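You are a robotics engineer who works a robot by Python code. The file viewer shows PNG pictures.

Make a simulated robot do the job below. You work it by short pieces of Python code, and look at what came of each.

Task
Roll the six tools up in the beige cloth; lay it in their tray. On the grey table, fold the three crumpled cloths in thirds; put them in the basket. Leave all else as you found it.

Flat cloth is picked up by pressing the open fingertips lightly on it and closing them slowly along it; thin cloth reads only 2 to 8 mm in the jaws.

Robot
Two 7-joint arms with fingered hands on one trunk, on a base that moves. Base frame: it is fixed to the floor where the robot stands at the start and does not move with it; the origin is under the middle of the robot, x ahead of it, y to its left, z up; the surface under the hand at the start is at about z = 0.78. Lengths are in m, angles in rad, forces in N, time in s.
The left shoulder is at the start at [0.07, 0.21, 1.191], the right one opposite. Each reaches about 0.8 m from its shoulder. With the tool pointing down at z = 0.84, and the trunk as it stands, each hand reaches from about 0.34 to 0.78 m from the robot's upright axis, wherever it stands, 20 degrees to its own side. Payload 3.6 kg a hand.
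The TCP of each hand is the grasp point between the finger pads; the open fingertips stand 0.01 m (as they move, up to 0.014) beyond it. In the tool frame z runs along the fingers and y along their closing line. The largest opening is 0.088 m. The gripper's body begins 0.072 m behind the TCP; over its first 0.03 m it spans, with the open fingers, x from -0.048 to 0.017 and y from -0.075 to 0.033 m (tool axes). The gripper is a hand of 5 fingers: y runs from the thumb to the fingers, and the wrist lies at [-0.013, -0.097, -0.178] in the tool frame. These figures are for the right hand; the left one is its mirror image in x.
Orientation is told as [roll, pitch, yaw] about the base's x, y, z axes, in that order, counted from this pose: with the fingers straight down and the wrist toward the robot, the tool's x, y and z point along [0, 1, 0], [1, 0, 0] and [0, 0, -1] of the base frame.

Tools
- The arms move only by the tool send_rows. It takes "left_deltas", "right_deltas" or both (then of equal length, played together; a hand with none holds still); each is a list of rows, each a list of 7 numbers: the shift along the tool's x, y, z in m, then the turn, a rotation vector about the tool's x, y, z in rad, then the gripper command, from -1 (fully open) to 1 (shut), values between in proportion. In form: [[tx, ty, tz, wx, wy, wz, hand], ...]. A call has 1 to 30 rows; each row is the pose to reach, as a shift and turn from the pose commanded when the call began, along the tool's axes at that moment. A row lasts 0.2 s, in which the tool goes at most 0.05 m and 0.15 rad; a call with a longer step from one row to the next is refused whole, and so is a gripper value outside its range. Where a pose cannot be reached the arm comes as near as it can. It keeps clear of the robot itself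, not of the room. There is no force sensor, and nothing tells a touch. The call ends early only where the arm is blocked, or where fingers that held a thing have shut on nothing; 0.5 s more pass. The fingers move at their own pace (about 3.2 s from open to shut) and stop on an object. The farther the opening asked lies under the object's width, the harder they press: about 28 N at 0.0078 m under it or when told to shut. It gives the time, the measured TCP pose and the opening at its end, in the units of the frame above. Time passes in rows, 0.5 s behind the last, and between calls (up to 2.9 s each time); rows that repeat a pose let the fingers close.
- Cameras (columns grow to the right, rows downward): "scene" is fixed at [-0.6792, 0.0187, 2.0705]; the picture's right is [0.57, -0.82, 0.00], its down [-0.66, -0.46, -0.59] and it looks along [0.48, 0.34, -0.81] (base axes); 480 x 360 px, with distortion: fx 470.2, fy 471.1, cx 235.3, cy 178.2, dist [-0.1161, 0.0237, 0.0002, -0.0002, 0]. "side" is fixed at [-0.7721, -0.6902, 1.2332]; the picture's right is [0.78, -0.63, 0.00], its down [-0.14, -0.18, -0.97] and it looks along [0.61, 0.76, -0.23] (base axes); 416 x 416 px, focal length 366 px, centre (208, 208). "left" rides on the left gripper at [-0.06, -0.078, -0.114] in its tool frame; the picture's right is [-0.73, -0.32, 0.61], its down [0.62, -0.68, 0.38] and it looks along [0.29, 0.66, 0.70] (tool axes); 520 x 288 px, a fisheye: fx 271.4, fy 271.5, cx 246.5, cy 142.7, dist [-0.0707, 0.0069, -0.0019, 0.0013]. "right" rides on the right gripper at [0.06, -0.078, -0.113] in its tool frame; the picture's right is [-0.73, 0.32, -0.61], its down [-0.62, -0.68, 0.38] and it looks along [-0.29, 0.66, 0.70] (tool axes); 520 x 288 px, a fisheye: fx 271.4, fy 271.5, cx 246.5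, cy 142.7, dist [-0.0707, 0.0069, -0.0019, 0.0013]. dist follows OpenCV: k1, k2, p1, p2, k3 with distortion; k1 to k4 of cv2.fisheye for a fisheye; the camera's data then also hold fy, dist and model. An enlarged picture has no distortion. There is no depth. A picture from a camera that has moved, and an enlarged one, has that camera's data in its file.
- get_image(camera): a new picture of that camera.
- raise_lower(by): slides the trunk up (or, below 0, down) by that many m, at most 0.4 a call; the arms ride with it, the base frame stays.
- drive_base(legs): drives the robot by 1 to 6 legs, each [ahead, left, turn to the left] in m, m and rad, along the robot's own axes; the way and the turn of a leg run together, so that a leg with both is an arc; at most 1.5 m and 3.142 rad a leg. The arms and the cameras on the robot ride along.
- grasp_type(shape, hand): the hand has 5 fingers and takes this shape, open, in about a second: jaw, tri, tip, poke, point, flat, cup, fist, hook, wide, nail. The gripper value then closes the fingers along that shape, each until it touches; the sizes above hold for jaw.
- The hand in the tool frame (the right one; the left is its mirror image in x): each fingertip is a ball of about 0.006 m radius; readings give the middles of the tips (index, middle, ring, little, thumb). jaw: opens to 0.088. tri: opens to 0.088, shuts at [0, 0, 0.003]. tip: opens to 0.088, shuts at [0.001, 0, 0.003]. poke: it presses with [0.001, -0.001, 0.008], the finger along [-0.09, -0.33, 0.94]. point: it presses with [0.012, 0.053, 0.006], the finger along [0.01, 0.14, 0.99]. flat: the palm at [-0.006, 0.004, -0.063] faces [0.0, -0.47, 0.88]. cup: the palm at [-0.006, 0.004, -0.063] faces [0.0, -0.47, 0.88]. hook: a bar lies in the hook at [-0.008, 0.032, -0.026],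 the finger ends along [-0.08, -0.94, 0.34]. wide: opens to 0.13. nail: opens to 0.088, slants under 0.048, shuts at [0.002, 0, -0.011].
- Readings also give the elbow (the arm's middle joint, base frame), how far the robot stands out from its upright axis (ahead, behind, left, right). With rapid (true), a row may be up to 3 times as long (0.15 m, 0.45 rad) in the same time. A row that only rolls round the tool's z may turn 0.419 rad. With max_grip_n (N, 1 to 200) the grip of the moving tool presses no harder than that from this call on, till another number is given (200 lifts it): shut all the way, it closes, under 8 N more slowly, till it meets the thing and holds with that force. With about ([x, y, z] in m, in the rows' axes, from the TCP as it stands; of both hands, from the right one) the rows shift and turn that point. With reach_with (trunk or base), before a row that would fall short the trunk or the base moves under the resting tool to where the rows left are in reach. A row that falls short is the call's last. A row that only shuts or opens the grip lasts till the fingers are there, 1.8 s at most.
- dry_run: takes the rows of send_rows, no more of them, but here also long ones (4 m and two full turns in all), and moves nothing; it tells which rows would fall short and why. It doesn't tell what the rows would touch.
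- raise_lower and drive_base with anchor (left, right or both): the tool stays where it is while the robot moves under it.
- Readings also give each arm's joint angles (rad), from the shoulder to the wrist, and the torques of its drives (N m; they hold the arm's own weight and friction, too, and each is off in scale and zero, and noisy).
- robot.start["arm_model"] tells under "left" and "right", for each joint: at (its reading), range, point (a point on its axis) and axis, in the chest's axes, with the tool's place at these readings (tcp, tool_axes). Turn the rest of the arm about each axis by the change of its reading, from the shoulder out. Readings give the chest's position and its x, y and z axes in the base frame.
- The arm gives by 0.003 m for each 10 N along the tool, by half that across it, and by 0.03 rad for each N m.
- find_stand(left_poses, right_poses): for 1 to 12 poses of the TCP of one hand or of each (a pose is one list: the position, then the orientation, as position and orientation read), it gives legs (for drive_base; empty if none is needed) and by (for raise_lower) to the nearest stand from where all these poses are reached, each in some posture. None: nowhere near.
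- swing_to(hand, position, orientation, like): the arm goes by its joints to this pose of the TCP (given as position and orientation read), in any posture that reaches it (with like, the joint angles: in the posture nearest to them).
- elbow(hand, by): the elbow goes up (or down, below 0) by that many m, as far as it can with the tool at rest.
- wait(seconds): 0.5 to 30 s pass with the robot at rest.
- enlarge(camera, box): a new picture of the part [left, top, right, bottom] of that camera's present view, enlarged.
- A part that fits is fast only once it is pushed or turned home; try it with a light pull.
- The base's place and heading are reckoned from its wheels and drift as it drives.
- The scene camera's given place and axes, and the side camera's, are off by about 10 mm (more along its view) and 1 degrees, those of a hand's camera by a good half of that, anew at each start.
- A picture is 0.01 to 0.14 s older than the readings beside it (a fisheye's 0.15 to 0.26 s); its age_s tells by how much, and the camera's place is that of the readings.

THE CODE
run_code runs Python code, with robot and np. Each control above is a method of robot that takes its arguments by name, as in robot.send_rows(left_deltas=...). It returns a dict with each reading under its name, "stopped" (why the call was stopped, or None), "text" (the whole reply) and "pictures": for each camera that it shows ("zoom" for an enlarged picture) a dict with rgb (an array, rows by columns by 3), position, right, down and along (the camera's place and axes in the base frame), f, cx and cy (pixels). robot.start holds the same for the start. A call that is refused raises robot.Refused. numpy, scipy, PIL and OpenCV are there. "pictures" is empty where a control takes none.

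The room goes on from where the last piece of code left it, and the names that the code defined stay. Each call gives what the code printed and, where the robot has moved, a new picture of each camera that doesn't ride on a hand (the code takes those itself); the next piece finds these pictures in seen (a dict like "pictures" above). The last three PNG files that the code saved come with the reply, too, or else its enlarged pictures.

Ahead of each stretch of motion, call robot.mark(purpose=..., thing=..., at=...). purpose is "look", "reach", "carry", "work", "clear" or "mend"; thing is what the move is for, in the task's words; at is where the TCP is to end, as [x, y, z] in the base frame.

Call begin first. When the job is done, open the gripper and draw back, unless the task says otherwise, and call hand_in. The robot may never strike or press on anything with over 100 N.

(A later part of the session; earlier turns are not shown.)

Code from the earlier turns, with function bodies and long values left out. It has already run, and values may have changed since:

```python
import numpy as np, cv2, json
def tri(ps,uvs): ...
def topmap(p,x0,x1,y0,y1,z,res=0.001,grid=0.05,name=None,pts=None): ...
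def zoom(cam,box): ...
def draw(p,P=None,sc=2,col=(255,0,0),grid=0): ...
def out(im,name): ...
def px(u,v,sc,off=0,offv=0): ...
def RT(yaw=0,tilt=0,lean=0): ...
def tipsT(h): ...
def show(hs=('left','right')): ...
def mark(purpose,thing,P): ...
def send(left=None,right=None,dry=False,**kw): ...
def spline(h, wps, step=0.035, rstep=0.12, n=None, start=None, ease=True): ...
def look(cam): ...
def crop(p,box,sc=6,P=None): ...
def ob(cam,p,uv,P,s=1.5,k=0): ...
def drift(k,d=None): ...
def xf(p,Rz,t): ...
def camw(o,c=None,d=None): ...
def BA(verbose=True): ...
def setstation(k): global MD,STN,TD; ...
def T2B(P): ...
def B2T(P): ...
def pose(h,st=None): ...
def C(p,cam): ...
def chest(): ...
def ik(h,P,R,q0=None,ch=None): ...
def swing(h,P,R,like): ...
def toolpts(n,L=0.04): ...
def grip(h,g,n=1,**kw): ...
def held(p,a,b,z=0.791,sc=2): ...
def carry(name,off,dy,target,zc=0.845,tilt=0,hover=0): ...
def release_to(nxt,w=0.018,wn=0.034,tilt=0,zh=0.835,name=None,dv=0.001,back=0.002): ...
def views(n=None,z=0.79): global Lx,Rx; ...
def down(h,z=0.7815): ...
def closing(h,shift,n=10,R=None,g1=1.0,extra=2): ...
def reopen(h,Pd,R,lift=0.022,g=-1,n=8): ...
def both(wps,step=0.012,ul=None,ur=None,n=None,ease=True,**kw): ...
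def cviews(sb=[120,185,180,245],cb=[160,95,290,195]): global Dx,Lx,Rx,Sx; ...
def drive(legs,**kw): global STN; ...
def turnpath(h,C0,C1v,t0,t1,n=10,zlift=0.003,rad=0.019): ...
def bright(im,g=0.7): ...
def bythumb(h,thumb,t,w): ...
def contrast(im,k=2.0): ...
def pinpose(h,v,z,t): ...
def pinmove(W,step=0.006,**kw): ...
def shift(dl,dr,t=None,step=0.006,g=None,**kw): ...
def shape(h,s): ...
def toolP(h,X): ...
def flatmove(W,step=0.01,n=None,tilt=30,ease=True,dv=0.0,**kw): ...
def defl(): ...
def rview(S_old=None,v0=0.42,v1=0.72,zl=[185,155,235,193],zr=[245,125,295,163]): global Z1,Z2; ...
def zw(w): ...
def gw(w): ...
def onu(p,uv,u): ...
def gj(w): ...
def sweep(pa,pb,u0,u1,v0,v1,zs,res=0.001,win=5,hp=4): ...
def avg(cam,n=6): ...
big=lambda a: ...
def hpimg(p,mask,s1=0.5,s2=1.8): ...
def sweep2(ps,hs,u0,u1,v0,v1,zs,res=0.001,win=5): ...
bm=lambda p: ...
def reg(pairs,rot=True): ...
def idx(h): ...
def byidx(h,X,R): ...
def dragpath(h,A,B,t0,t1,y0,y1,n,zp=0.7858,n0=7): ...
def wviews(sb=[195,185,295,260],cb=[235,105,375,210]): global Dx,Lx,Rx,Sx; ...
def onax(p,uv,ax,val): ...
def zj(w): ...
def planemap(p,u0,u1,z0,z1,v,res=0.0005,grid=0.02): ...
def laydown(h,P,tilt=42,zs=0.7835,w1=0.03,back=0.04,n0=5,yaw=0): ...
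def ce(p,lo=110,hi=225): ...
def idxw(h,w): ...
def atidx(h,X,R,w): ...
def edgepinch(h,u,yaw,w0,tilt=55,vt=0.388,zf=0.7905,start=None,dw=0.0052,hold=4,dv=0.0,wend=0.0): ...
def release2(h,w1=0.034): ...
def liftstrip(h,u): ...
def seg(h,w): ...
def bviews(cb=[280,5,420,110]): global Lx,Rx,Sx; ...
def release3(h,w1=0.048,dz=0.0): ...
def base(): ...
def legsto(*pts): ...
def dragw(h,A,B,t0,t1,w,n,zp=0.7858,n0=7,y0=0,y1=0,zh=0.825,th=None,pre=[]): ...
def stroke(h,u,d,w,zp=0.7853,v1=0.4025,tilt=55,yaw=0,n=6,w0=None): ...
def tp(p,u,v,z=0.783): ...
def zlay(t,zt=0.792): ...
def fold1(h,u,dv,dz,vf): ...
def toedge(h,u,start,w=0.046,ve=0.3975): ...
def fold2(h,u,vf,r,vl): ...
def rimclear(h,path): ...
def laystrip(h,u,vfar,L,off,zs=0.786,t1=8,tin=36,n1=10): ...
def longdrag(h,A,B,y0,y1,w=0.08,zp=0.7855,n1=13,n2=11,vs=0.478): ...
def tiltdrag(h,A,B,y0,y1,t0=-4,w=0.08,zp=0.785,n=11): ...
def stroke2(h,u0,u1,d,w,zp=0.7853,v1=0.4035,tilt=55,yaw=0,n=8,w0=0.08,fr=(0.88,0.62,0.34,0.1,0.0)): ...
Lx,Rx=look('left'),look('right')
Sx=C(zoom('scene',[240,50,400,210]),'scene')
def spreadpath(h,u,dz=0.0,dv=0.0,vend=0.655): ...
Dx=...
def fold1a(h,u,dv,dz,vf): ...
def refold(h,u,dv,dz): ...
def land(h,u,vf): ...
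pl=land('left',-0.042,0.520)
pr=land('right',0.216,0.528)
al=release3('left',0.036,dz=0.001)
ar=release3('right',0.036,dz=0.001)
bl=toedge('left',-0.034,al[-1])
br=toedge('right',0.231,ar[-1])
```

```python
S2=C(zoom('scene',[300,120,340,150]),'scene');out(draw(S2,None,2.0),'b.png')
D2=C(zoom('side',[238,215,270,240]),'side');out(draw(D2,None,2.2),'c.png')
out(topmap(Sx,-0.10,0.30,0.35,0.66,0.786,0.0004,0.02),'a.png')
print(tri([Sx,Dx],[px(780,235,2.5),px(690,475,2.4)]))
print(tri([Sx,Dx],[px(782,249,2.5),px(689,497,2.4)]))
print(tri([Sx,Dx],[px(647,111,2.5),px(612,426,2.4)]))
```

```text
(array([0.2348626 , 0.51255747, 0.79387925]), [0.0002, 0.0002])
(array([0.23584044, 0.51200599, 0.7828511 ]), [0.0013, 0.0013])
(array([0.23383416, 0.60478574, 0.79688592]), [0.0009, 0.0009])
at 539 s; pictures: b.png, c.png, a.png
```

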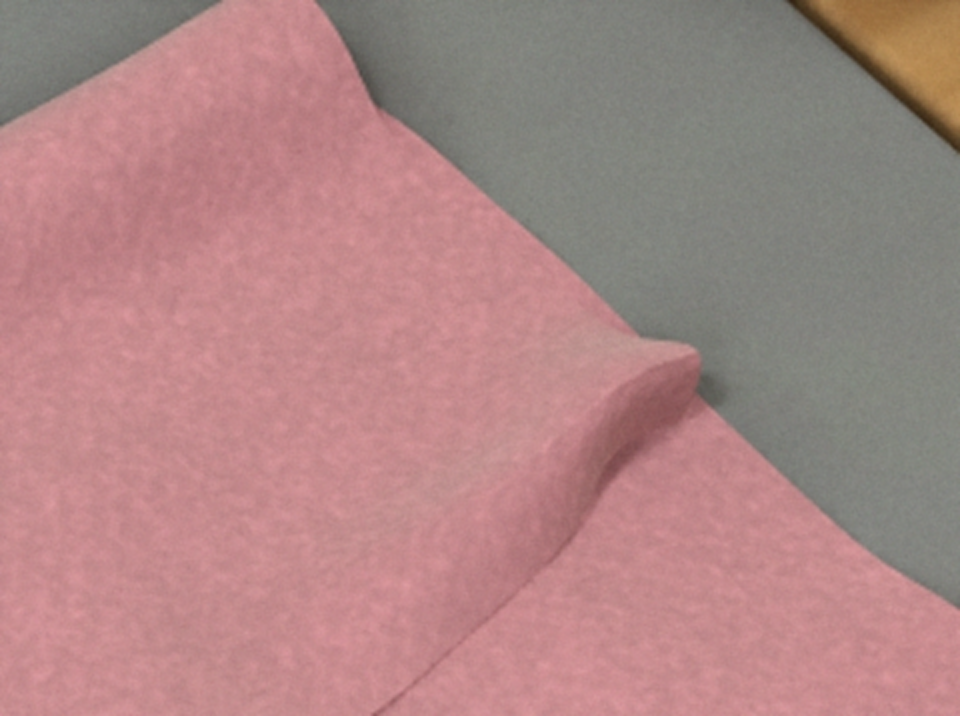

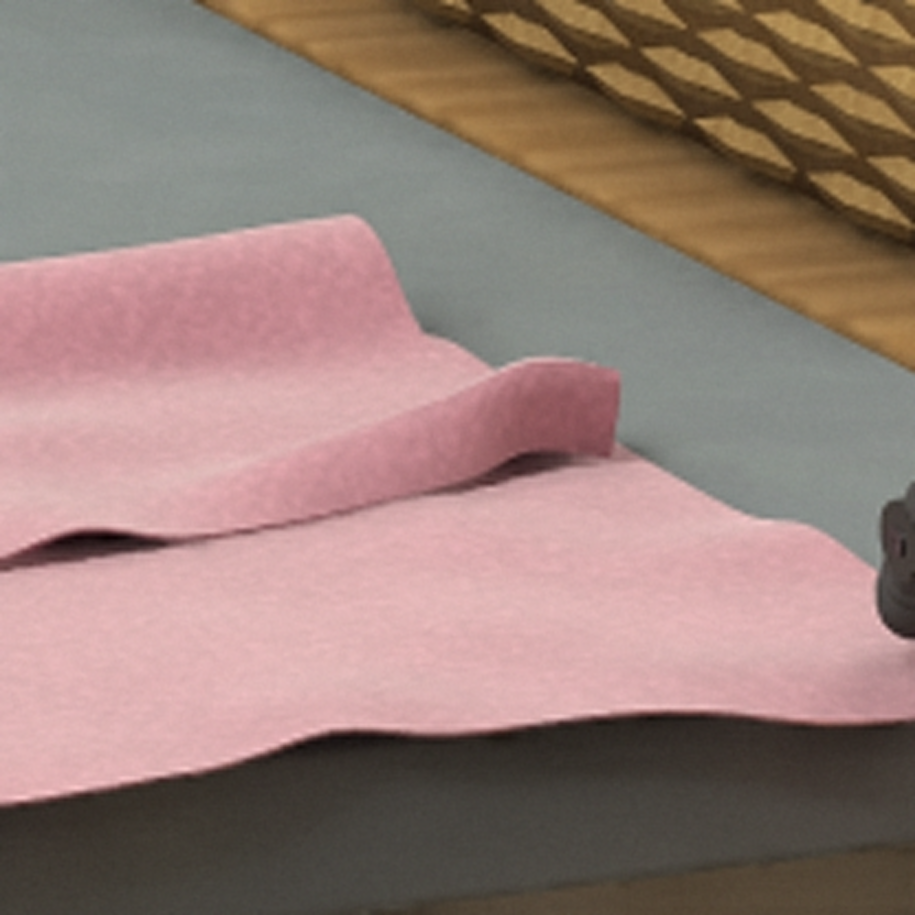

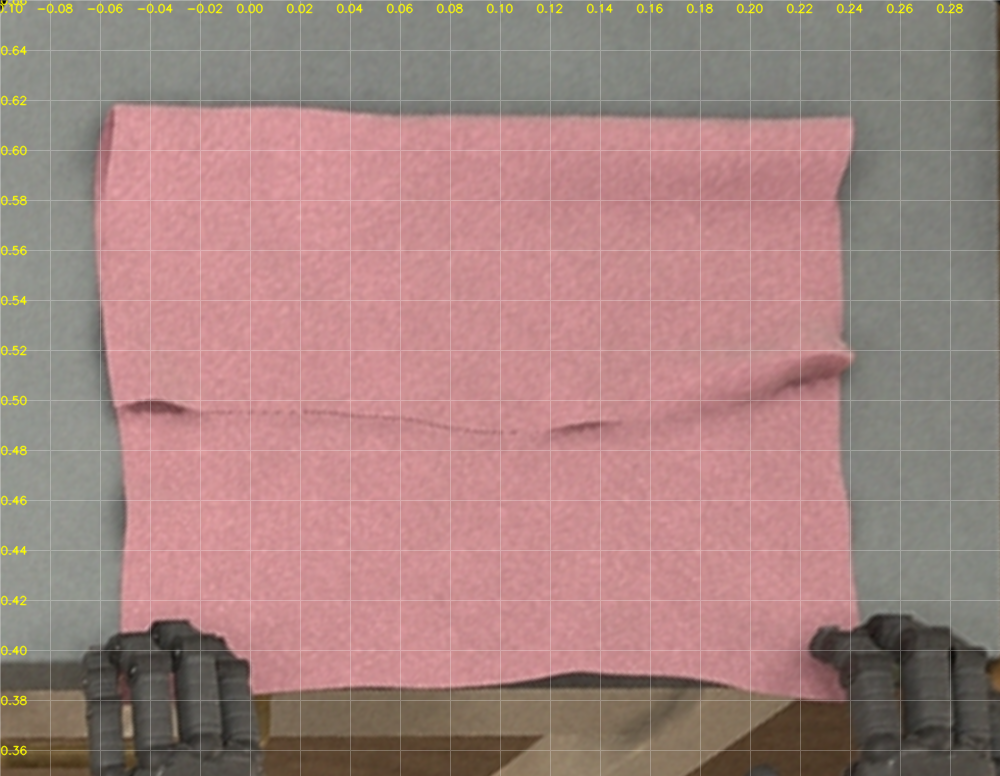

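```python
pl=edgepinch('left',-0.034,0,0.046,vt=0.3885,zf=0.7915,dv=0.001,hold=3);pr=edgepinch('right',0.231,0,0.046,vt=0.3885,zf=0.7915,dv=0.001,hold=3)
mark('reach','pink cloth',pr[-1][0])
r=send(pl,pr,max_grip_n=12);show()
wviews(sb=[180,180,295,275],cb=[235,105,375,220])
```

```text
left [-0.0343  0.3878  0.7841] err mm [-0.3  0.5 -0.6] deg [ 0.  -0.1  0. ] w 0.0 q [0.023, 0.319, -0.867, 1.307, -1.799, -0.908, 2.238] tq [3.82, 1.98, 0.83, 4.05, -0.18, -0.31, -0.15] elb [-0.21  0.01  0.97]
right [0.2301 0.3883 0.784 ] err mm [-0.9  1.  -0.7] deg [-0.3  0.2 -0.1] w 0.0 q [-0.044, 0.387, -0.74, 1.351, -1.883, -0.817, 2.337] tq [3.53, 1.7, 0.13, 6.22, -0.44, -0.77, -0.07] elb [ 0.38 -0.01  0.97]
t 541.8 chest [ 0.073 -0.089  1.265] stopped None
at 542 s; pictures: scene, side, a.png, b.png, c.png
```

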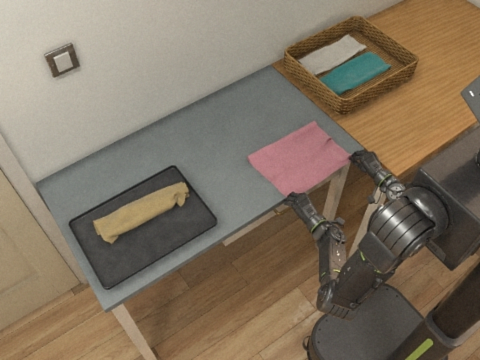

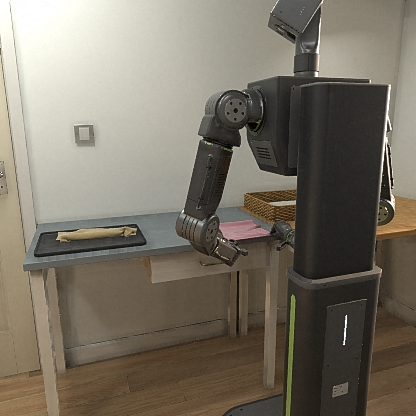

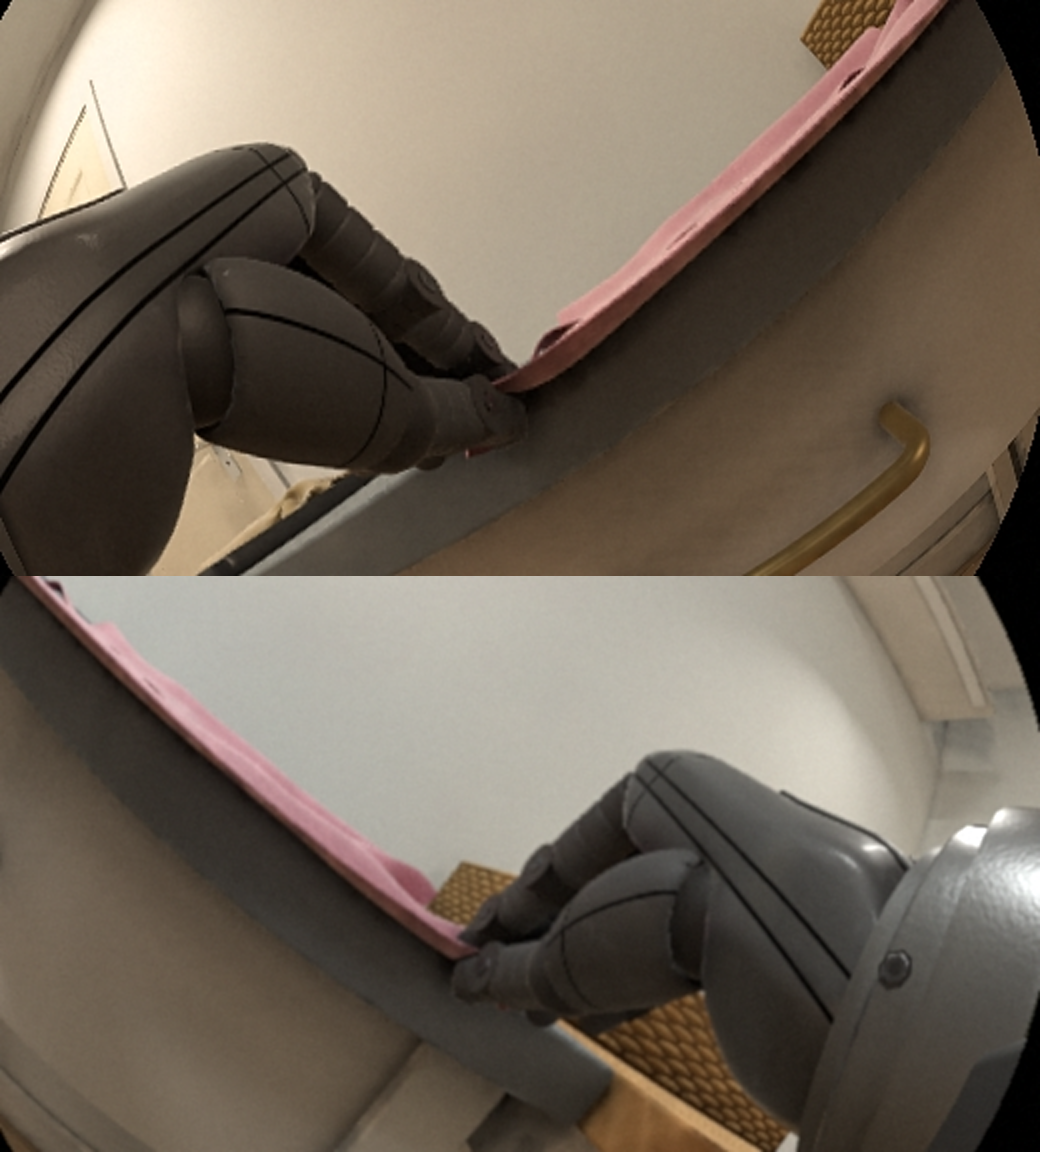

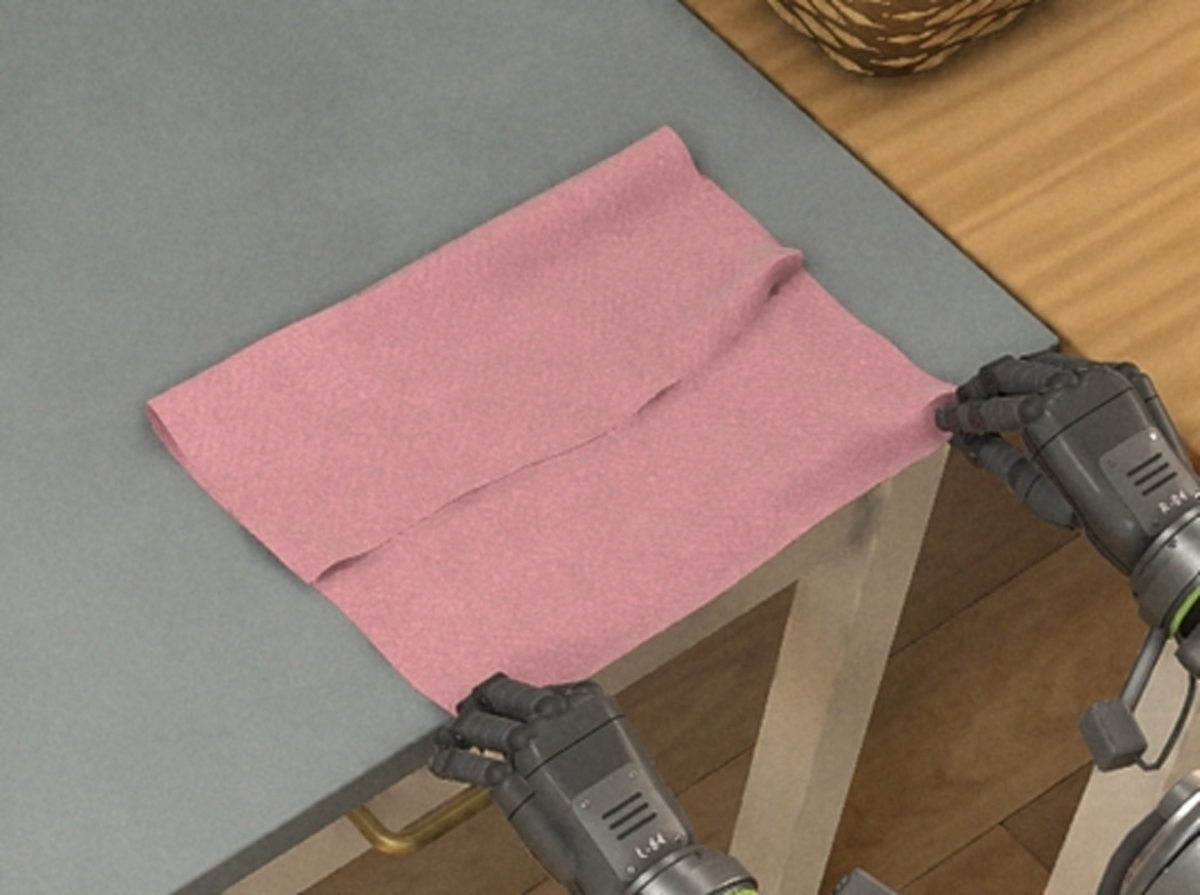

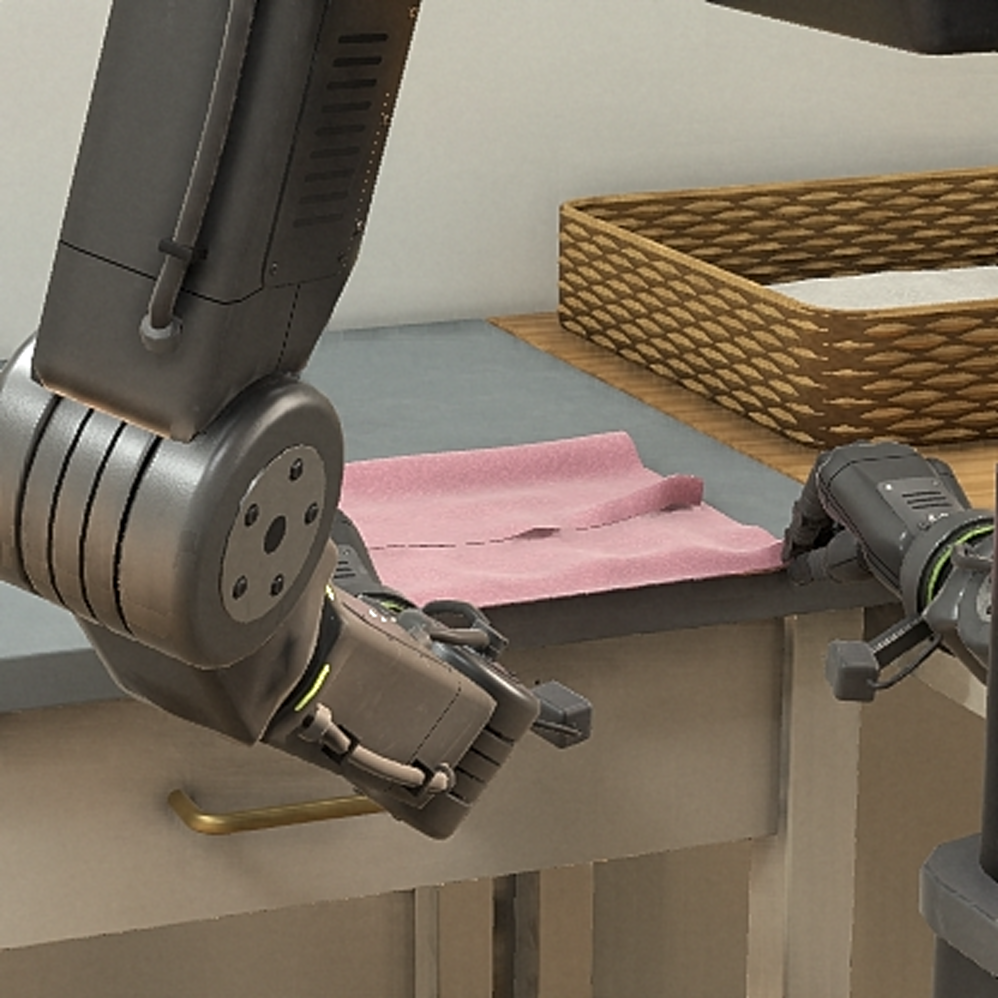

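```python
def pull(h,u): return spline(h,[((u,0.373,0.800),RT(0,52),1),((u,0.338,0.815),RT(0,45),1)],n=7)
pl=pull('left',-0.034);pr=pull('right',0.231)
mark('work','pink cloth',pr[-1][0])
r=send(pl,pr);show()
wviews(sb=[180,180,295,275],cb=[235,105,375,220])
out(topmap(Sx,-0.10,0.30,0.32,0.63,0.786,0.0004,0.02),'b.png')
```

```text
left [-0.0343  0.339   0.8142] err mm [-0.3  1.  -0.8] deg [-0.   0.1  0.1] w 0.0 q [-0.187, 0.391, -0.754, 1.712, -1.489, -0.777, 1.805] tq [2.06, 2.5, 0.65, 5.21, -0.38, -0.2, -0.1] elb [-0.24 -0.05  0.97]
right [0.2304 0.3388 0.8141] err mm [-0.6  0.8 -0.9] deg [-0.   0.1 -0.1] w 0.0 q [-0.291, 0.424, -0.567, 1.749, -1.562, -0.625, 1.887] tq [0.91, 1.66, -0.5, 7.55, -0.52, -0.52, -0.02] elb [ 0.39 -0.08  0.98]
t 543.7 chest [ 0.073 -0.089  1.265] stopped None
at 544 s; pictures: scene, side, a.png, c.png, b.png
```

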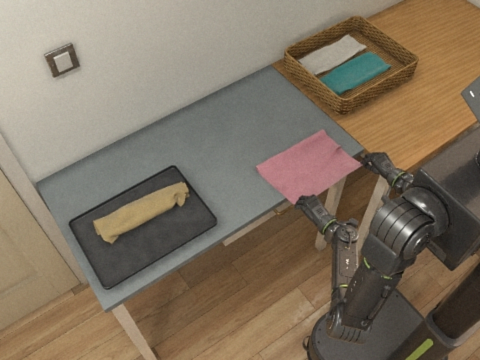

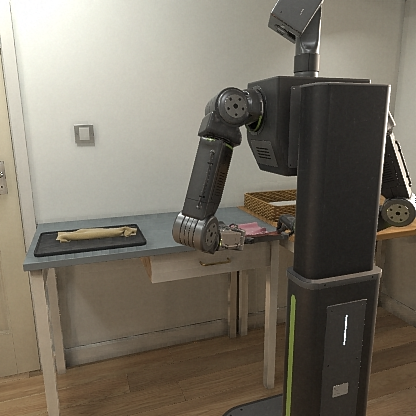

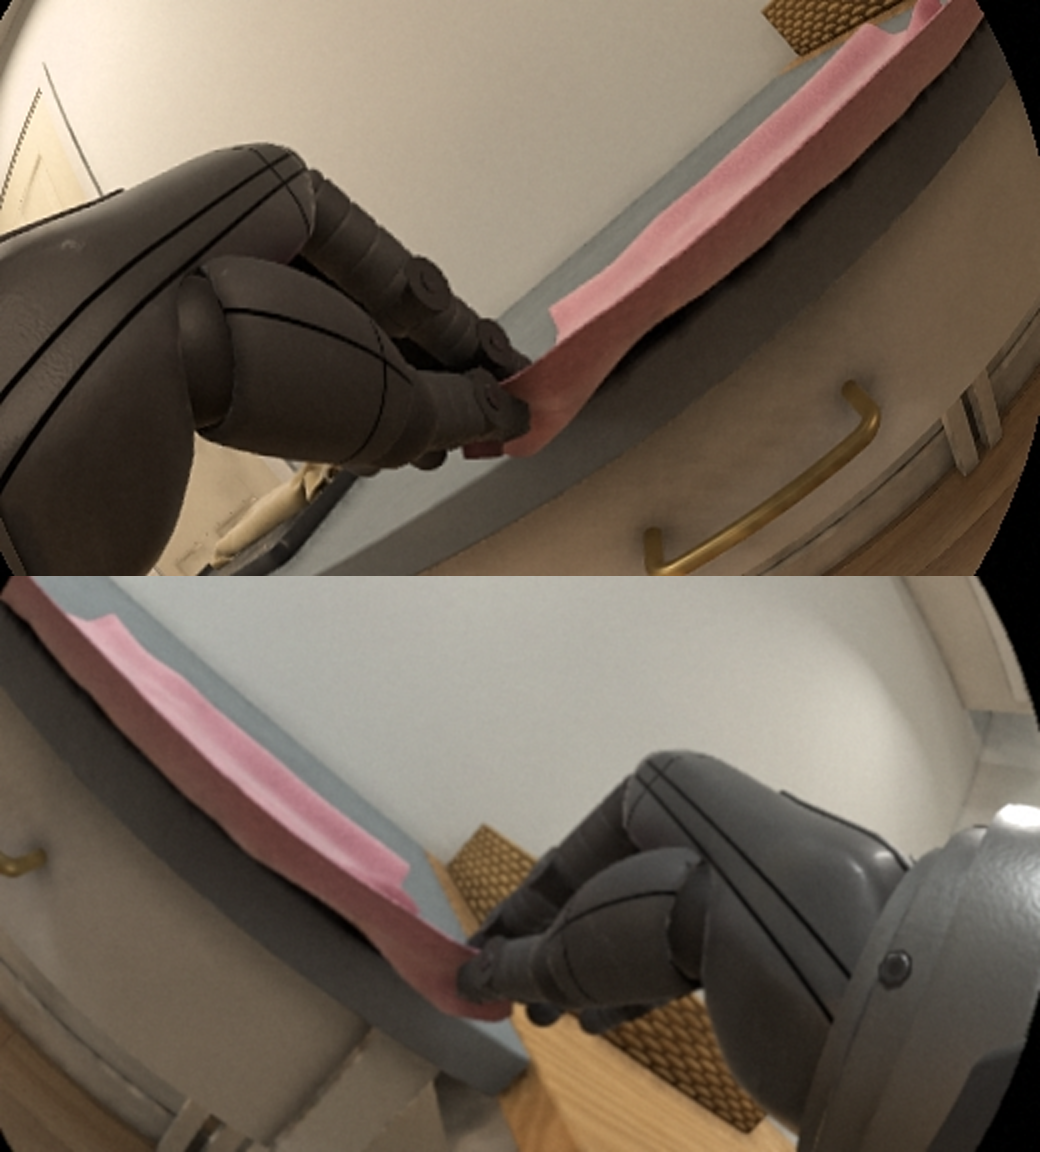

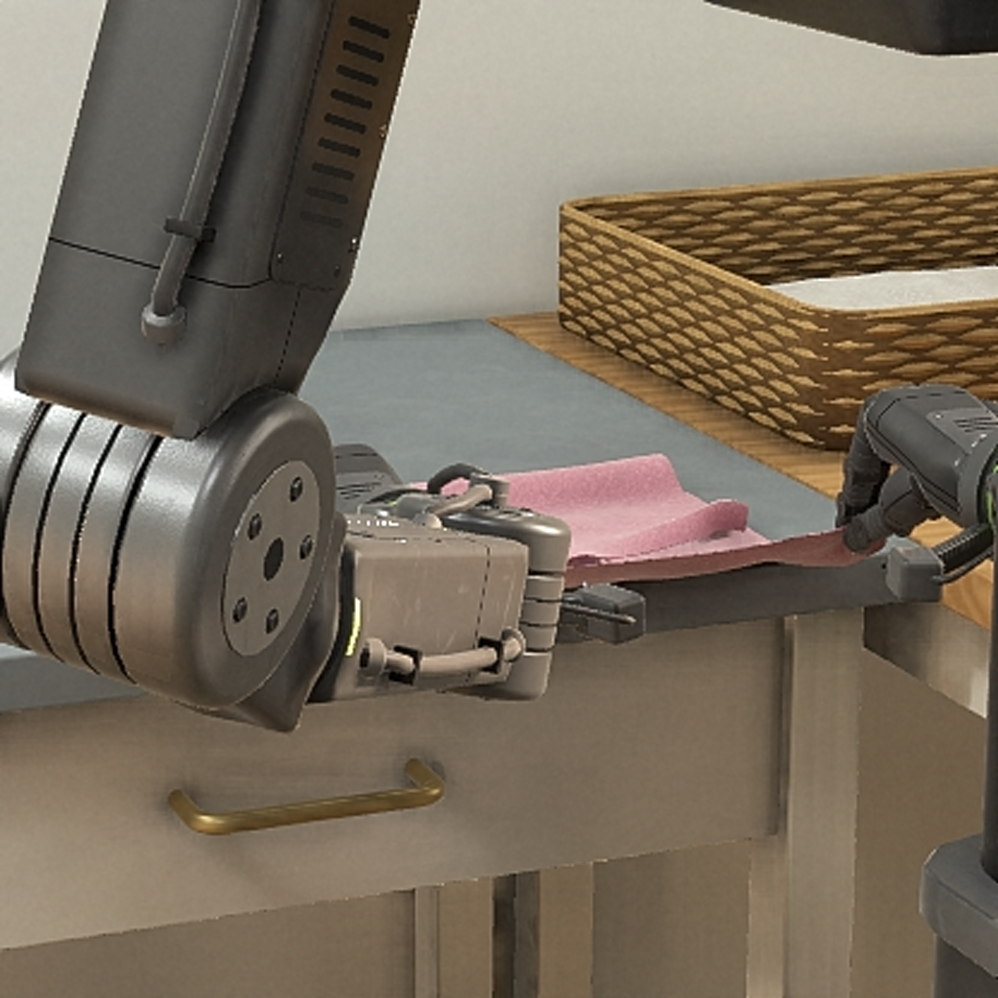

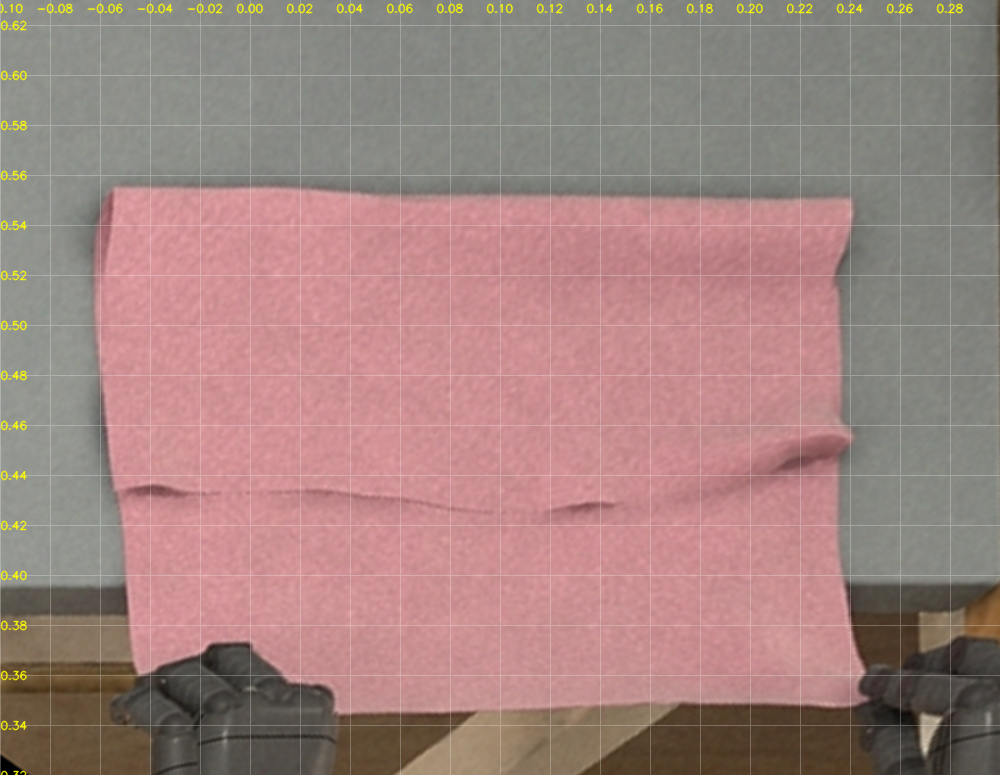

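```python
pl=fold2('left',-0.038,0.433,0.096,0.523);pr=fold2('right',0.226,0.433,0.096,0.523)
print(send(pl,pr,dry=True)[:100])
mark('work','pink cloth',pr[-1][0])
r=send(pl,pr);show()
wviews(sb=[180,180,295,275],cb=[235,105,375,220])
```

```text
every row is in reach
left fingertips at the last pose, as now bent (base frame): [[0.176, 0.521, 0.
left [-0.0382  0.5249  0.8015] err mm [-0.2  1.9 -1.5] deg [ 0.  -0.1 -0.3] w 0.0 q [0.85, 0.094, -0.771, 0.712, 0.49, -1.121, 0.433] tq [11.5, 0.57, 1.12, 4.04, -0.13, 0.23, -0.14] elb [-0.15  0.22  1.08]
right [0.2253 0.5244 0.8012] err mm [-0.7  1.4 -1.8] deg [-0.1 -0.   0. ] w 0.0 q [0.799, 0.147, -0.637, 0.768, 0.442, -1.148, 0.339] tq [11.54, -0.05, 0.32, 6.25, -0.22, 0.11, -0.1] elb [0.31 0.22 1.07]
t 547.5 chest [ 0.073 -0.086  1.265] stopped None
at 548 s; pictures: scene, side, a.png, b.png, c.png
```

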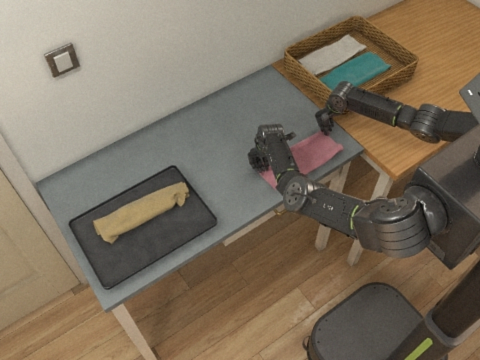

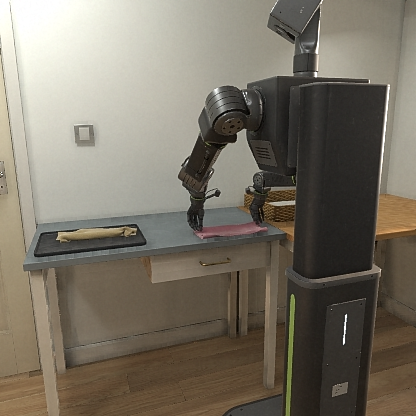

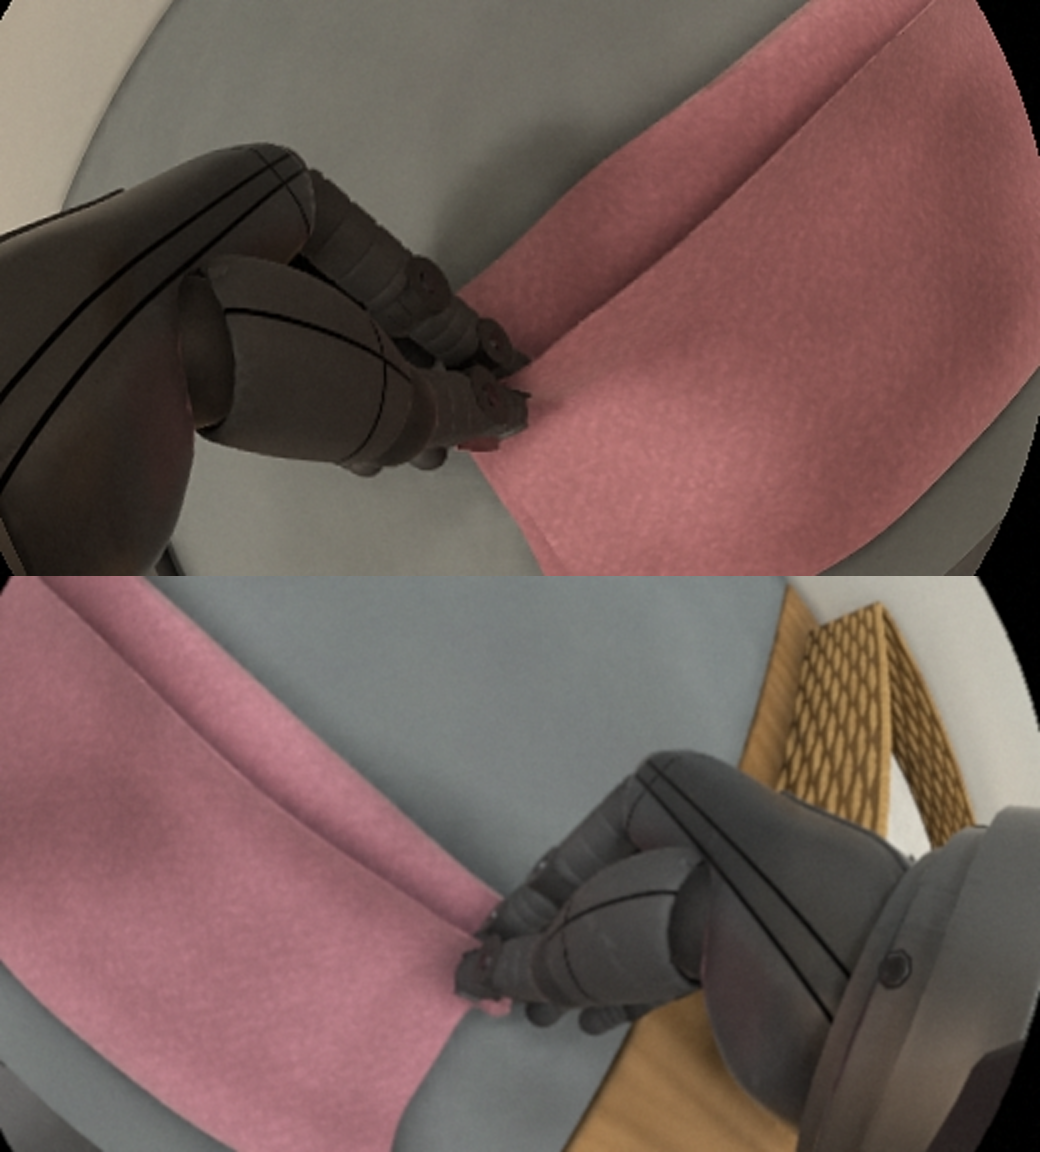

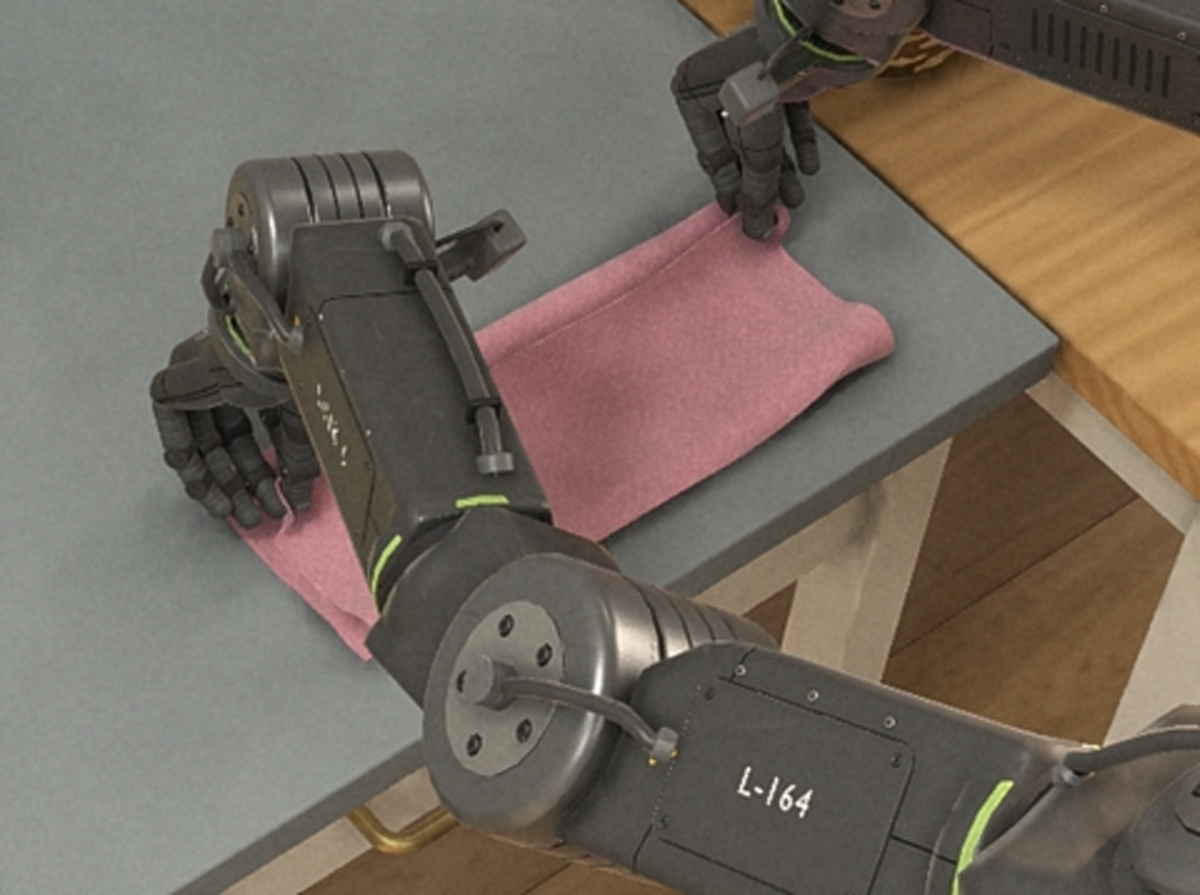

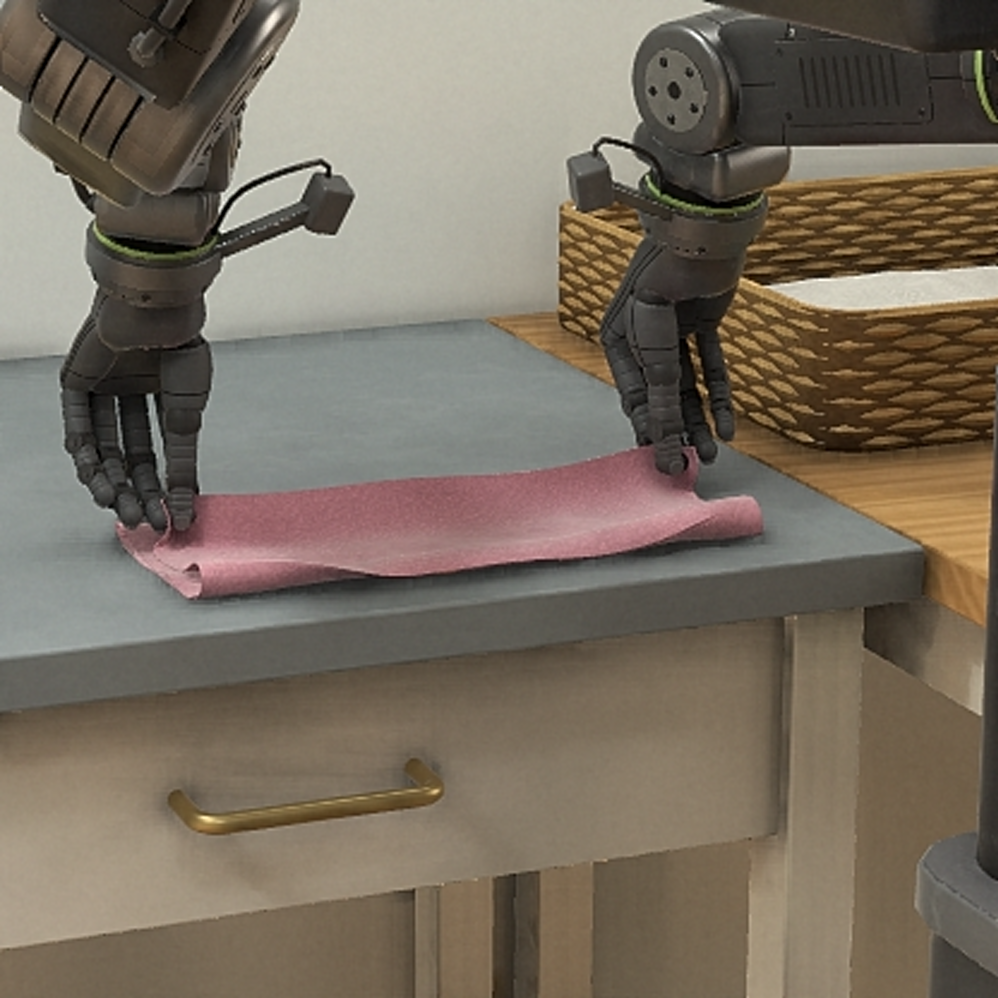

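```python
out(topmap(Sx,-0.10,0.30,0.38,0.60,0.79,0.0004,0.02),'b.png')
print('crease2 R',tri([Sx,Dx],[px(893,345,2.5),px(763,520,2.4)]))
print('crease2 L',tri([Sx,Dx],[px(365,660,2.5),px(193,598,2.4)]))
for nm,p,uv in [('L hem',Lx,px(800,128,2)),('L crease',Lx,px(735,65,2)),('R hem',Rx,px(190,718,2,0,576)),('R crease',Rx,px(250,685,2,0,576))]:
    print(nm,[onax(p,uv,2,z) for z in (0.79,0.80)])
```

```text
crease2 R (array([0.23558614, 0.43595338, 0.79078538]), [0.0007, 0.0007])
crease2 L (array([-0.05649617,  0.44217506,  0.7819054 ]), [0.0008, 0.0008])
L hem [array([0.0643, 0.5278, 0.79  ]), array([0.0605, 0.5252, 0.8   ])]
L crease [array([0.0647, 0.5523, 0.79  ]), array([0.0609, 0.5478, 0.8   ])]
R hem [array([0.1127, 0.5274, 0.79  ]), array([0.1161, 0.5249, 0.8   ])]
R crease [array([0.1196, 0.5471, 0.79  ]), array([0.1225, 0.5433, 0.8   ])]
at 548 s; pictures: b.png
```

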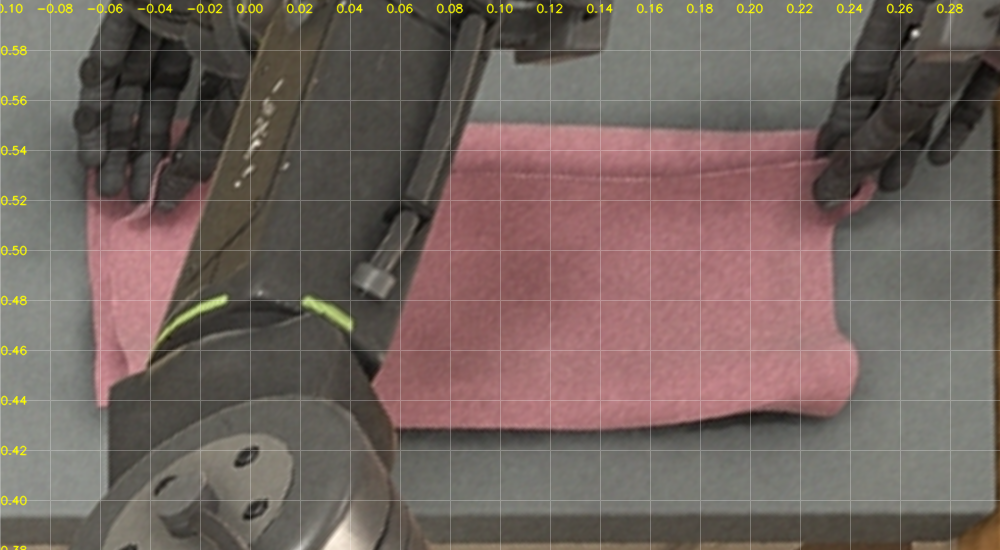

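```python
def relrise(h,u):
    a=release2(h)
    P=a[-1][0]
    return a+spline(h,[((P[0],P[1]+0.002,P[2]+0.022),RT(0,-16),gj(0.048)),((u,0.50,0.856),RT(0,0),gj(0.068))],n=7,start=a[-1])
pl=relrise('left',-0.036);pr=relrise('right',0.222)
print(send(pl,pr,dry=True)[:100])
mark('clear','pink cloth',pr[-1][0])
r=send(pl,pr);show()
wviews(sb=[180,180,295,275],cb=[235,105,375,220])
```

```text
every row is in reach
left fingertips at the last pose, as now bent (base frame): [[0.17, 0.499, 0.8
left [-0.0358  0.5014  0.8547] err mm [ 0.2  1.4 -1.3] deg [-0.3 -0.1  0. ] w 0.0662 q [0.592, 0.33, -0.787, 1.433, 0.211, -1.166, 0.74] tq [8.92, 1.81, 2.19, 4.64, -0.13, 0.3, -0.09] elb [-0.22  0.16  1.03]
right [0.2218 0.5015 0.8548] err mm [-0.2  1.5 -1.2] deg [-0.2 -0.2 -0.2] w 0.0681 q [0.525, 0.365, -0.66, 1.463, 0.225, -1.15, 0.621] tq [8.55, 0.97, 1.45, 7.07, -0.25, 0.18, -0.02] elb [0.38 0.15 1.02]
t 550.6 chest [ 0.073 -0.086  1.265] stopped None
at 551 s; pictures: scene, side, a.png, b.png, c.png
```

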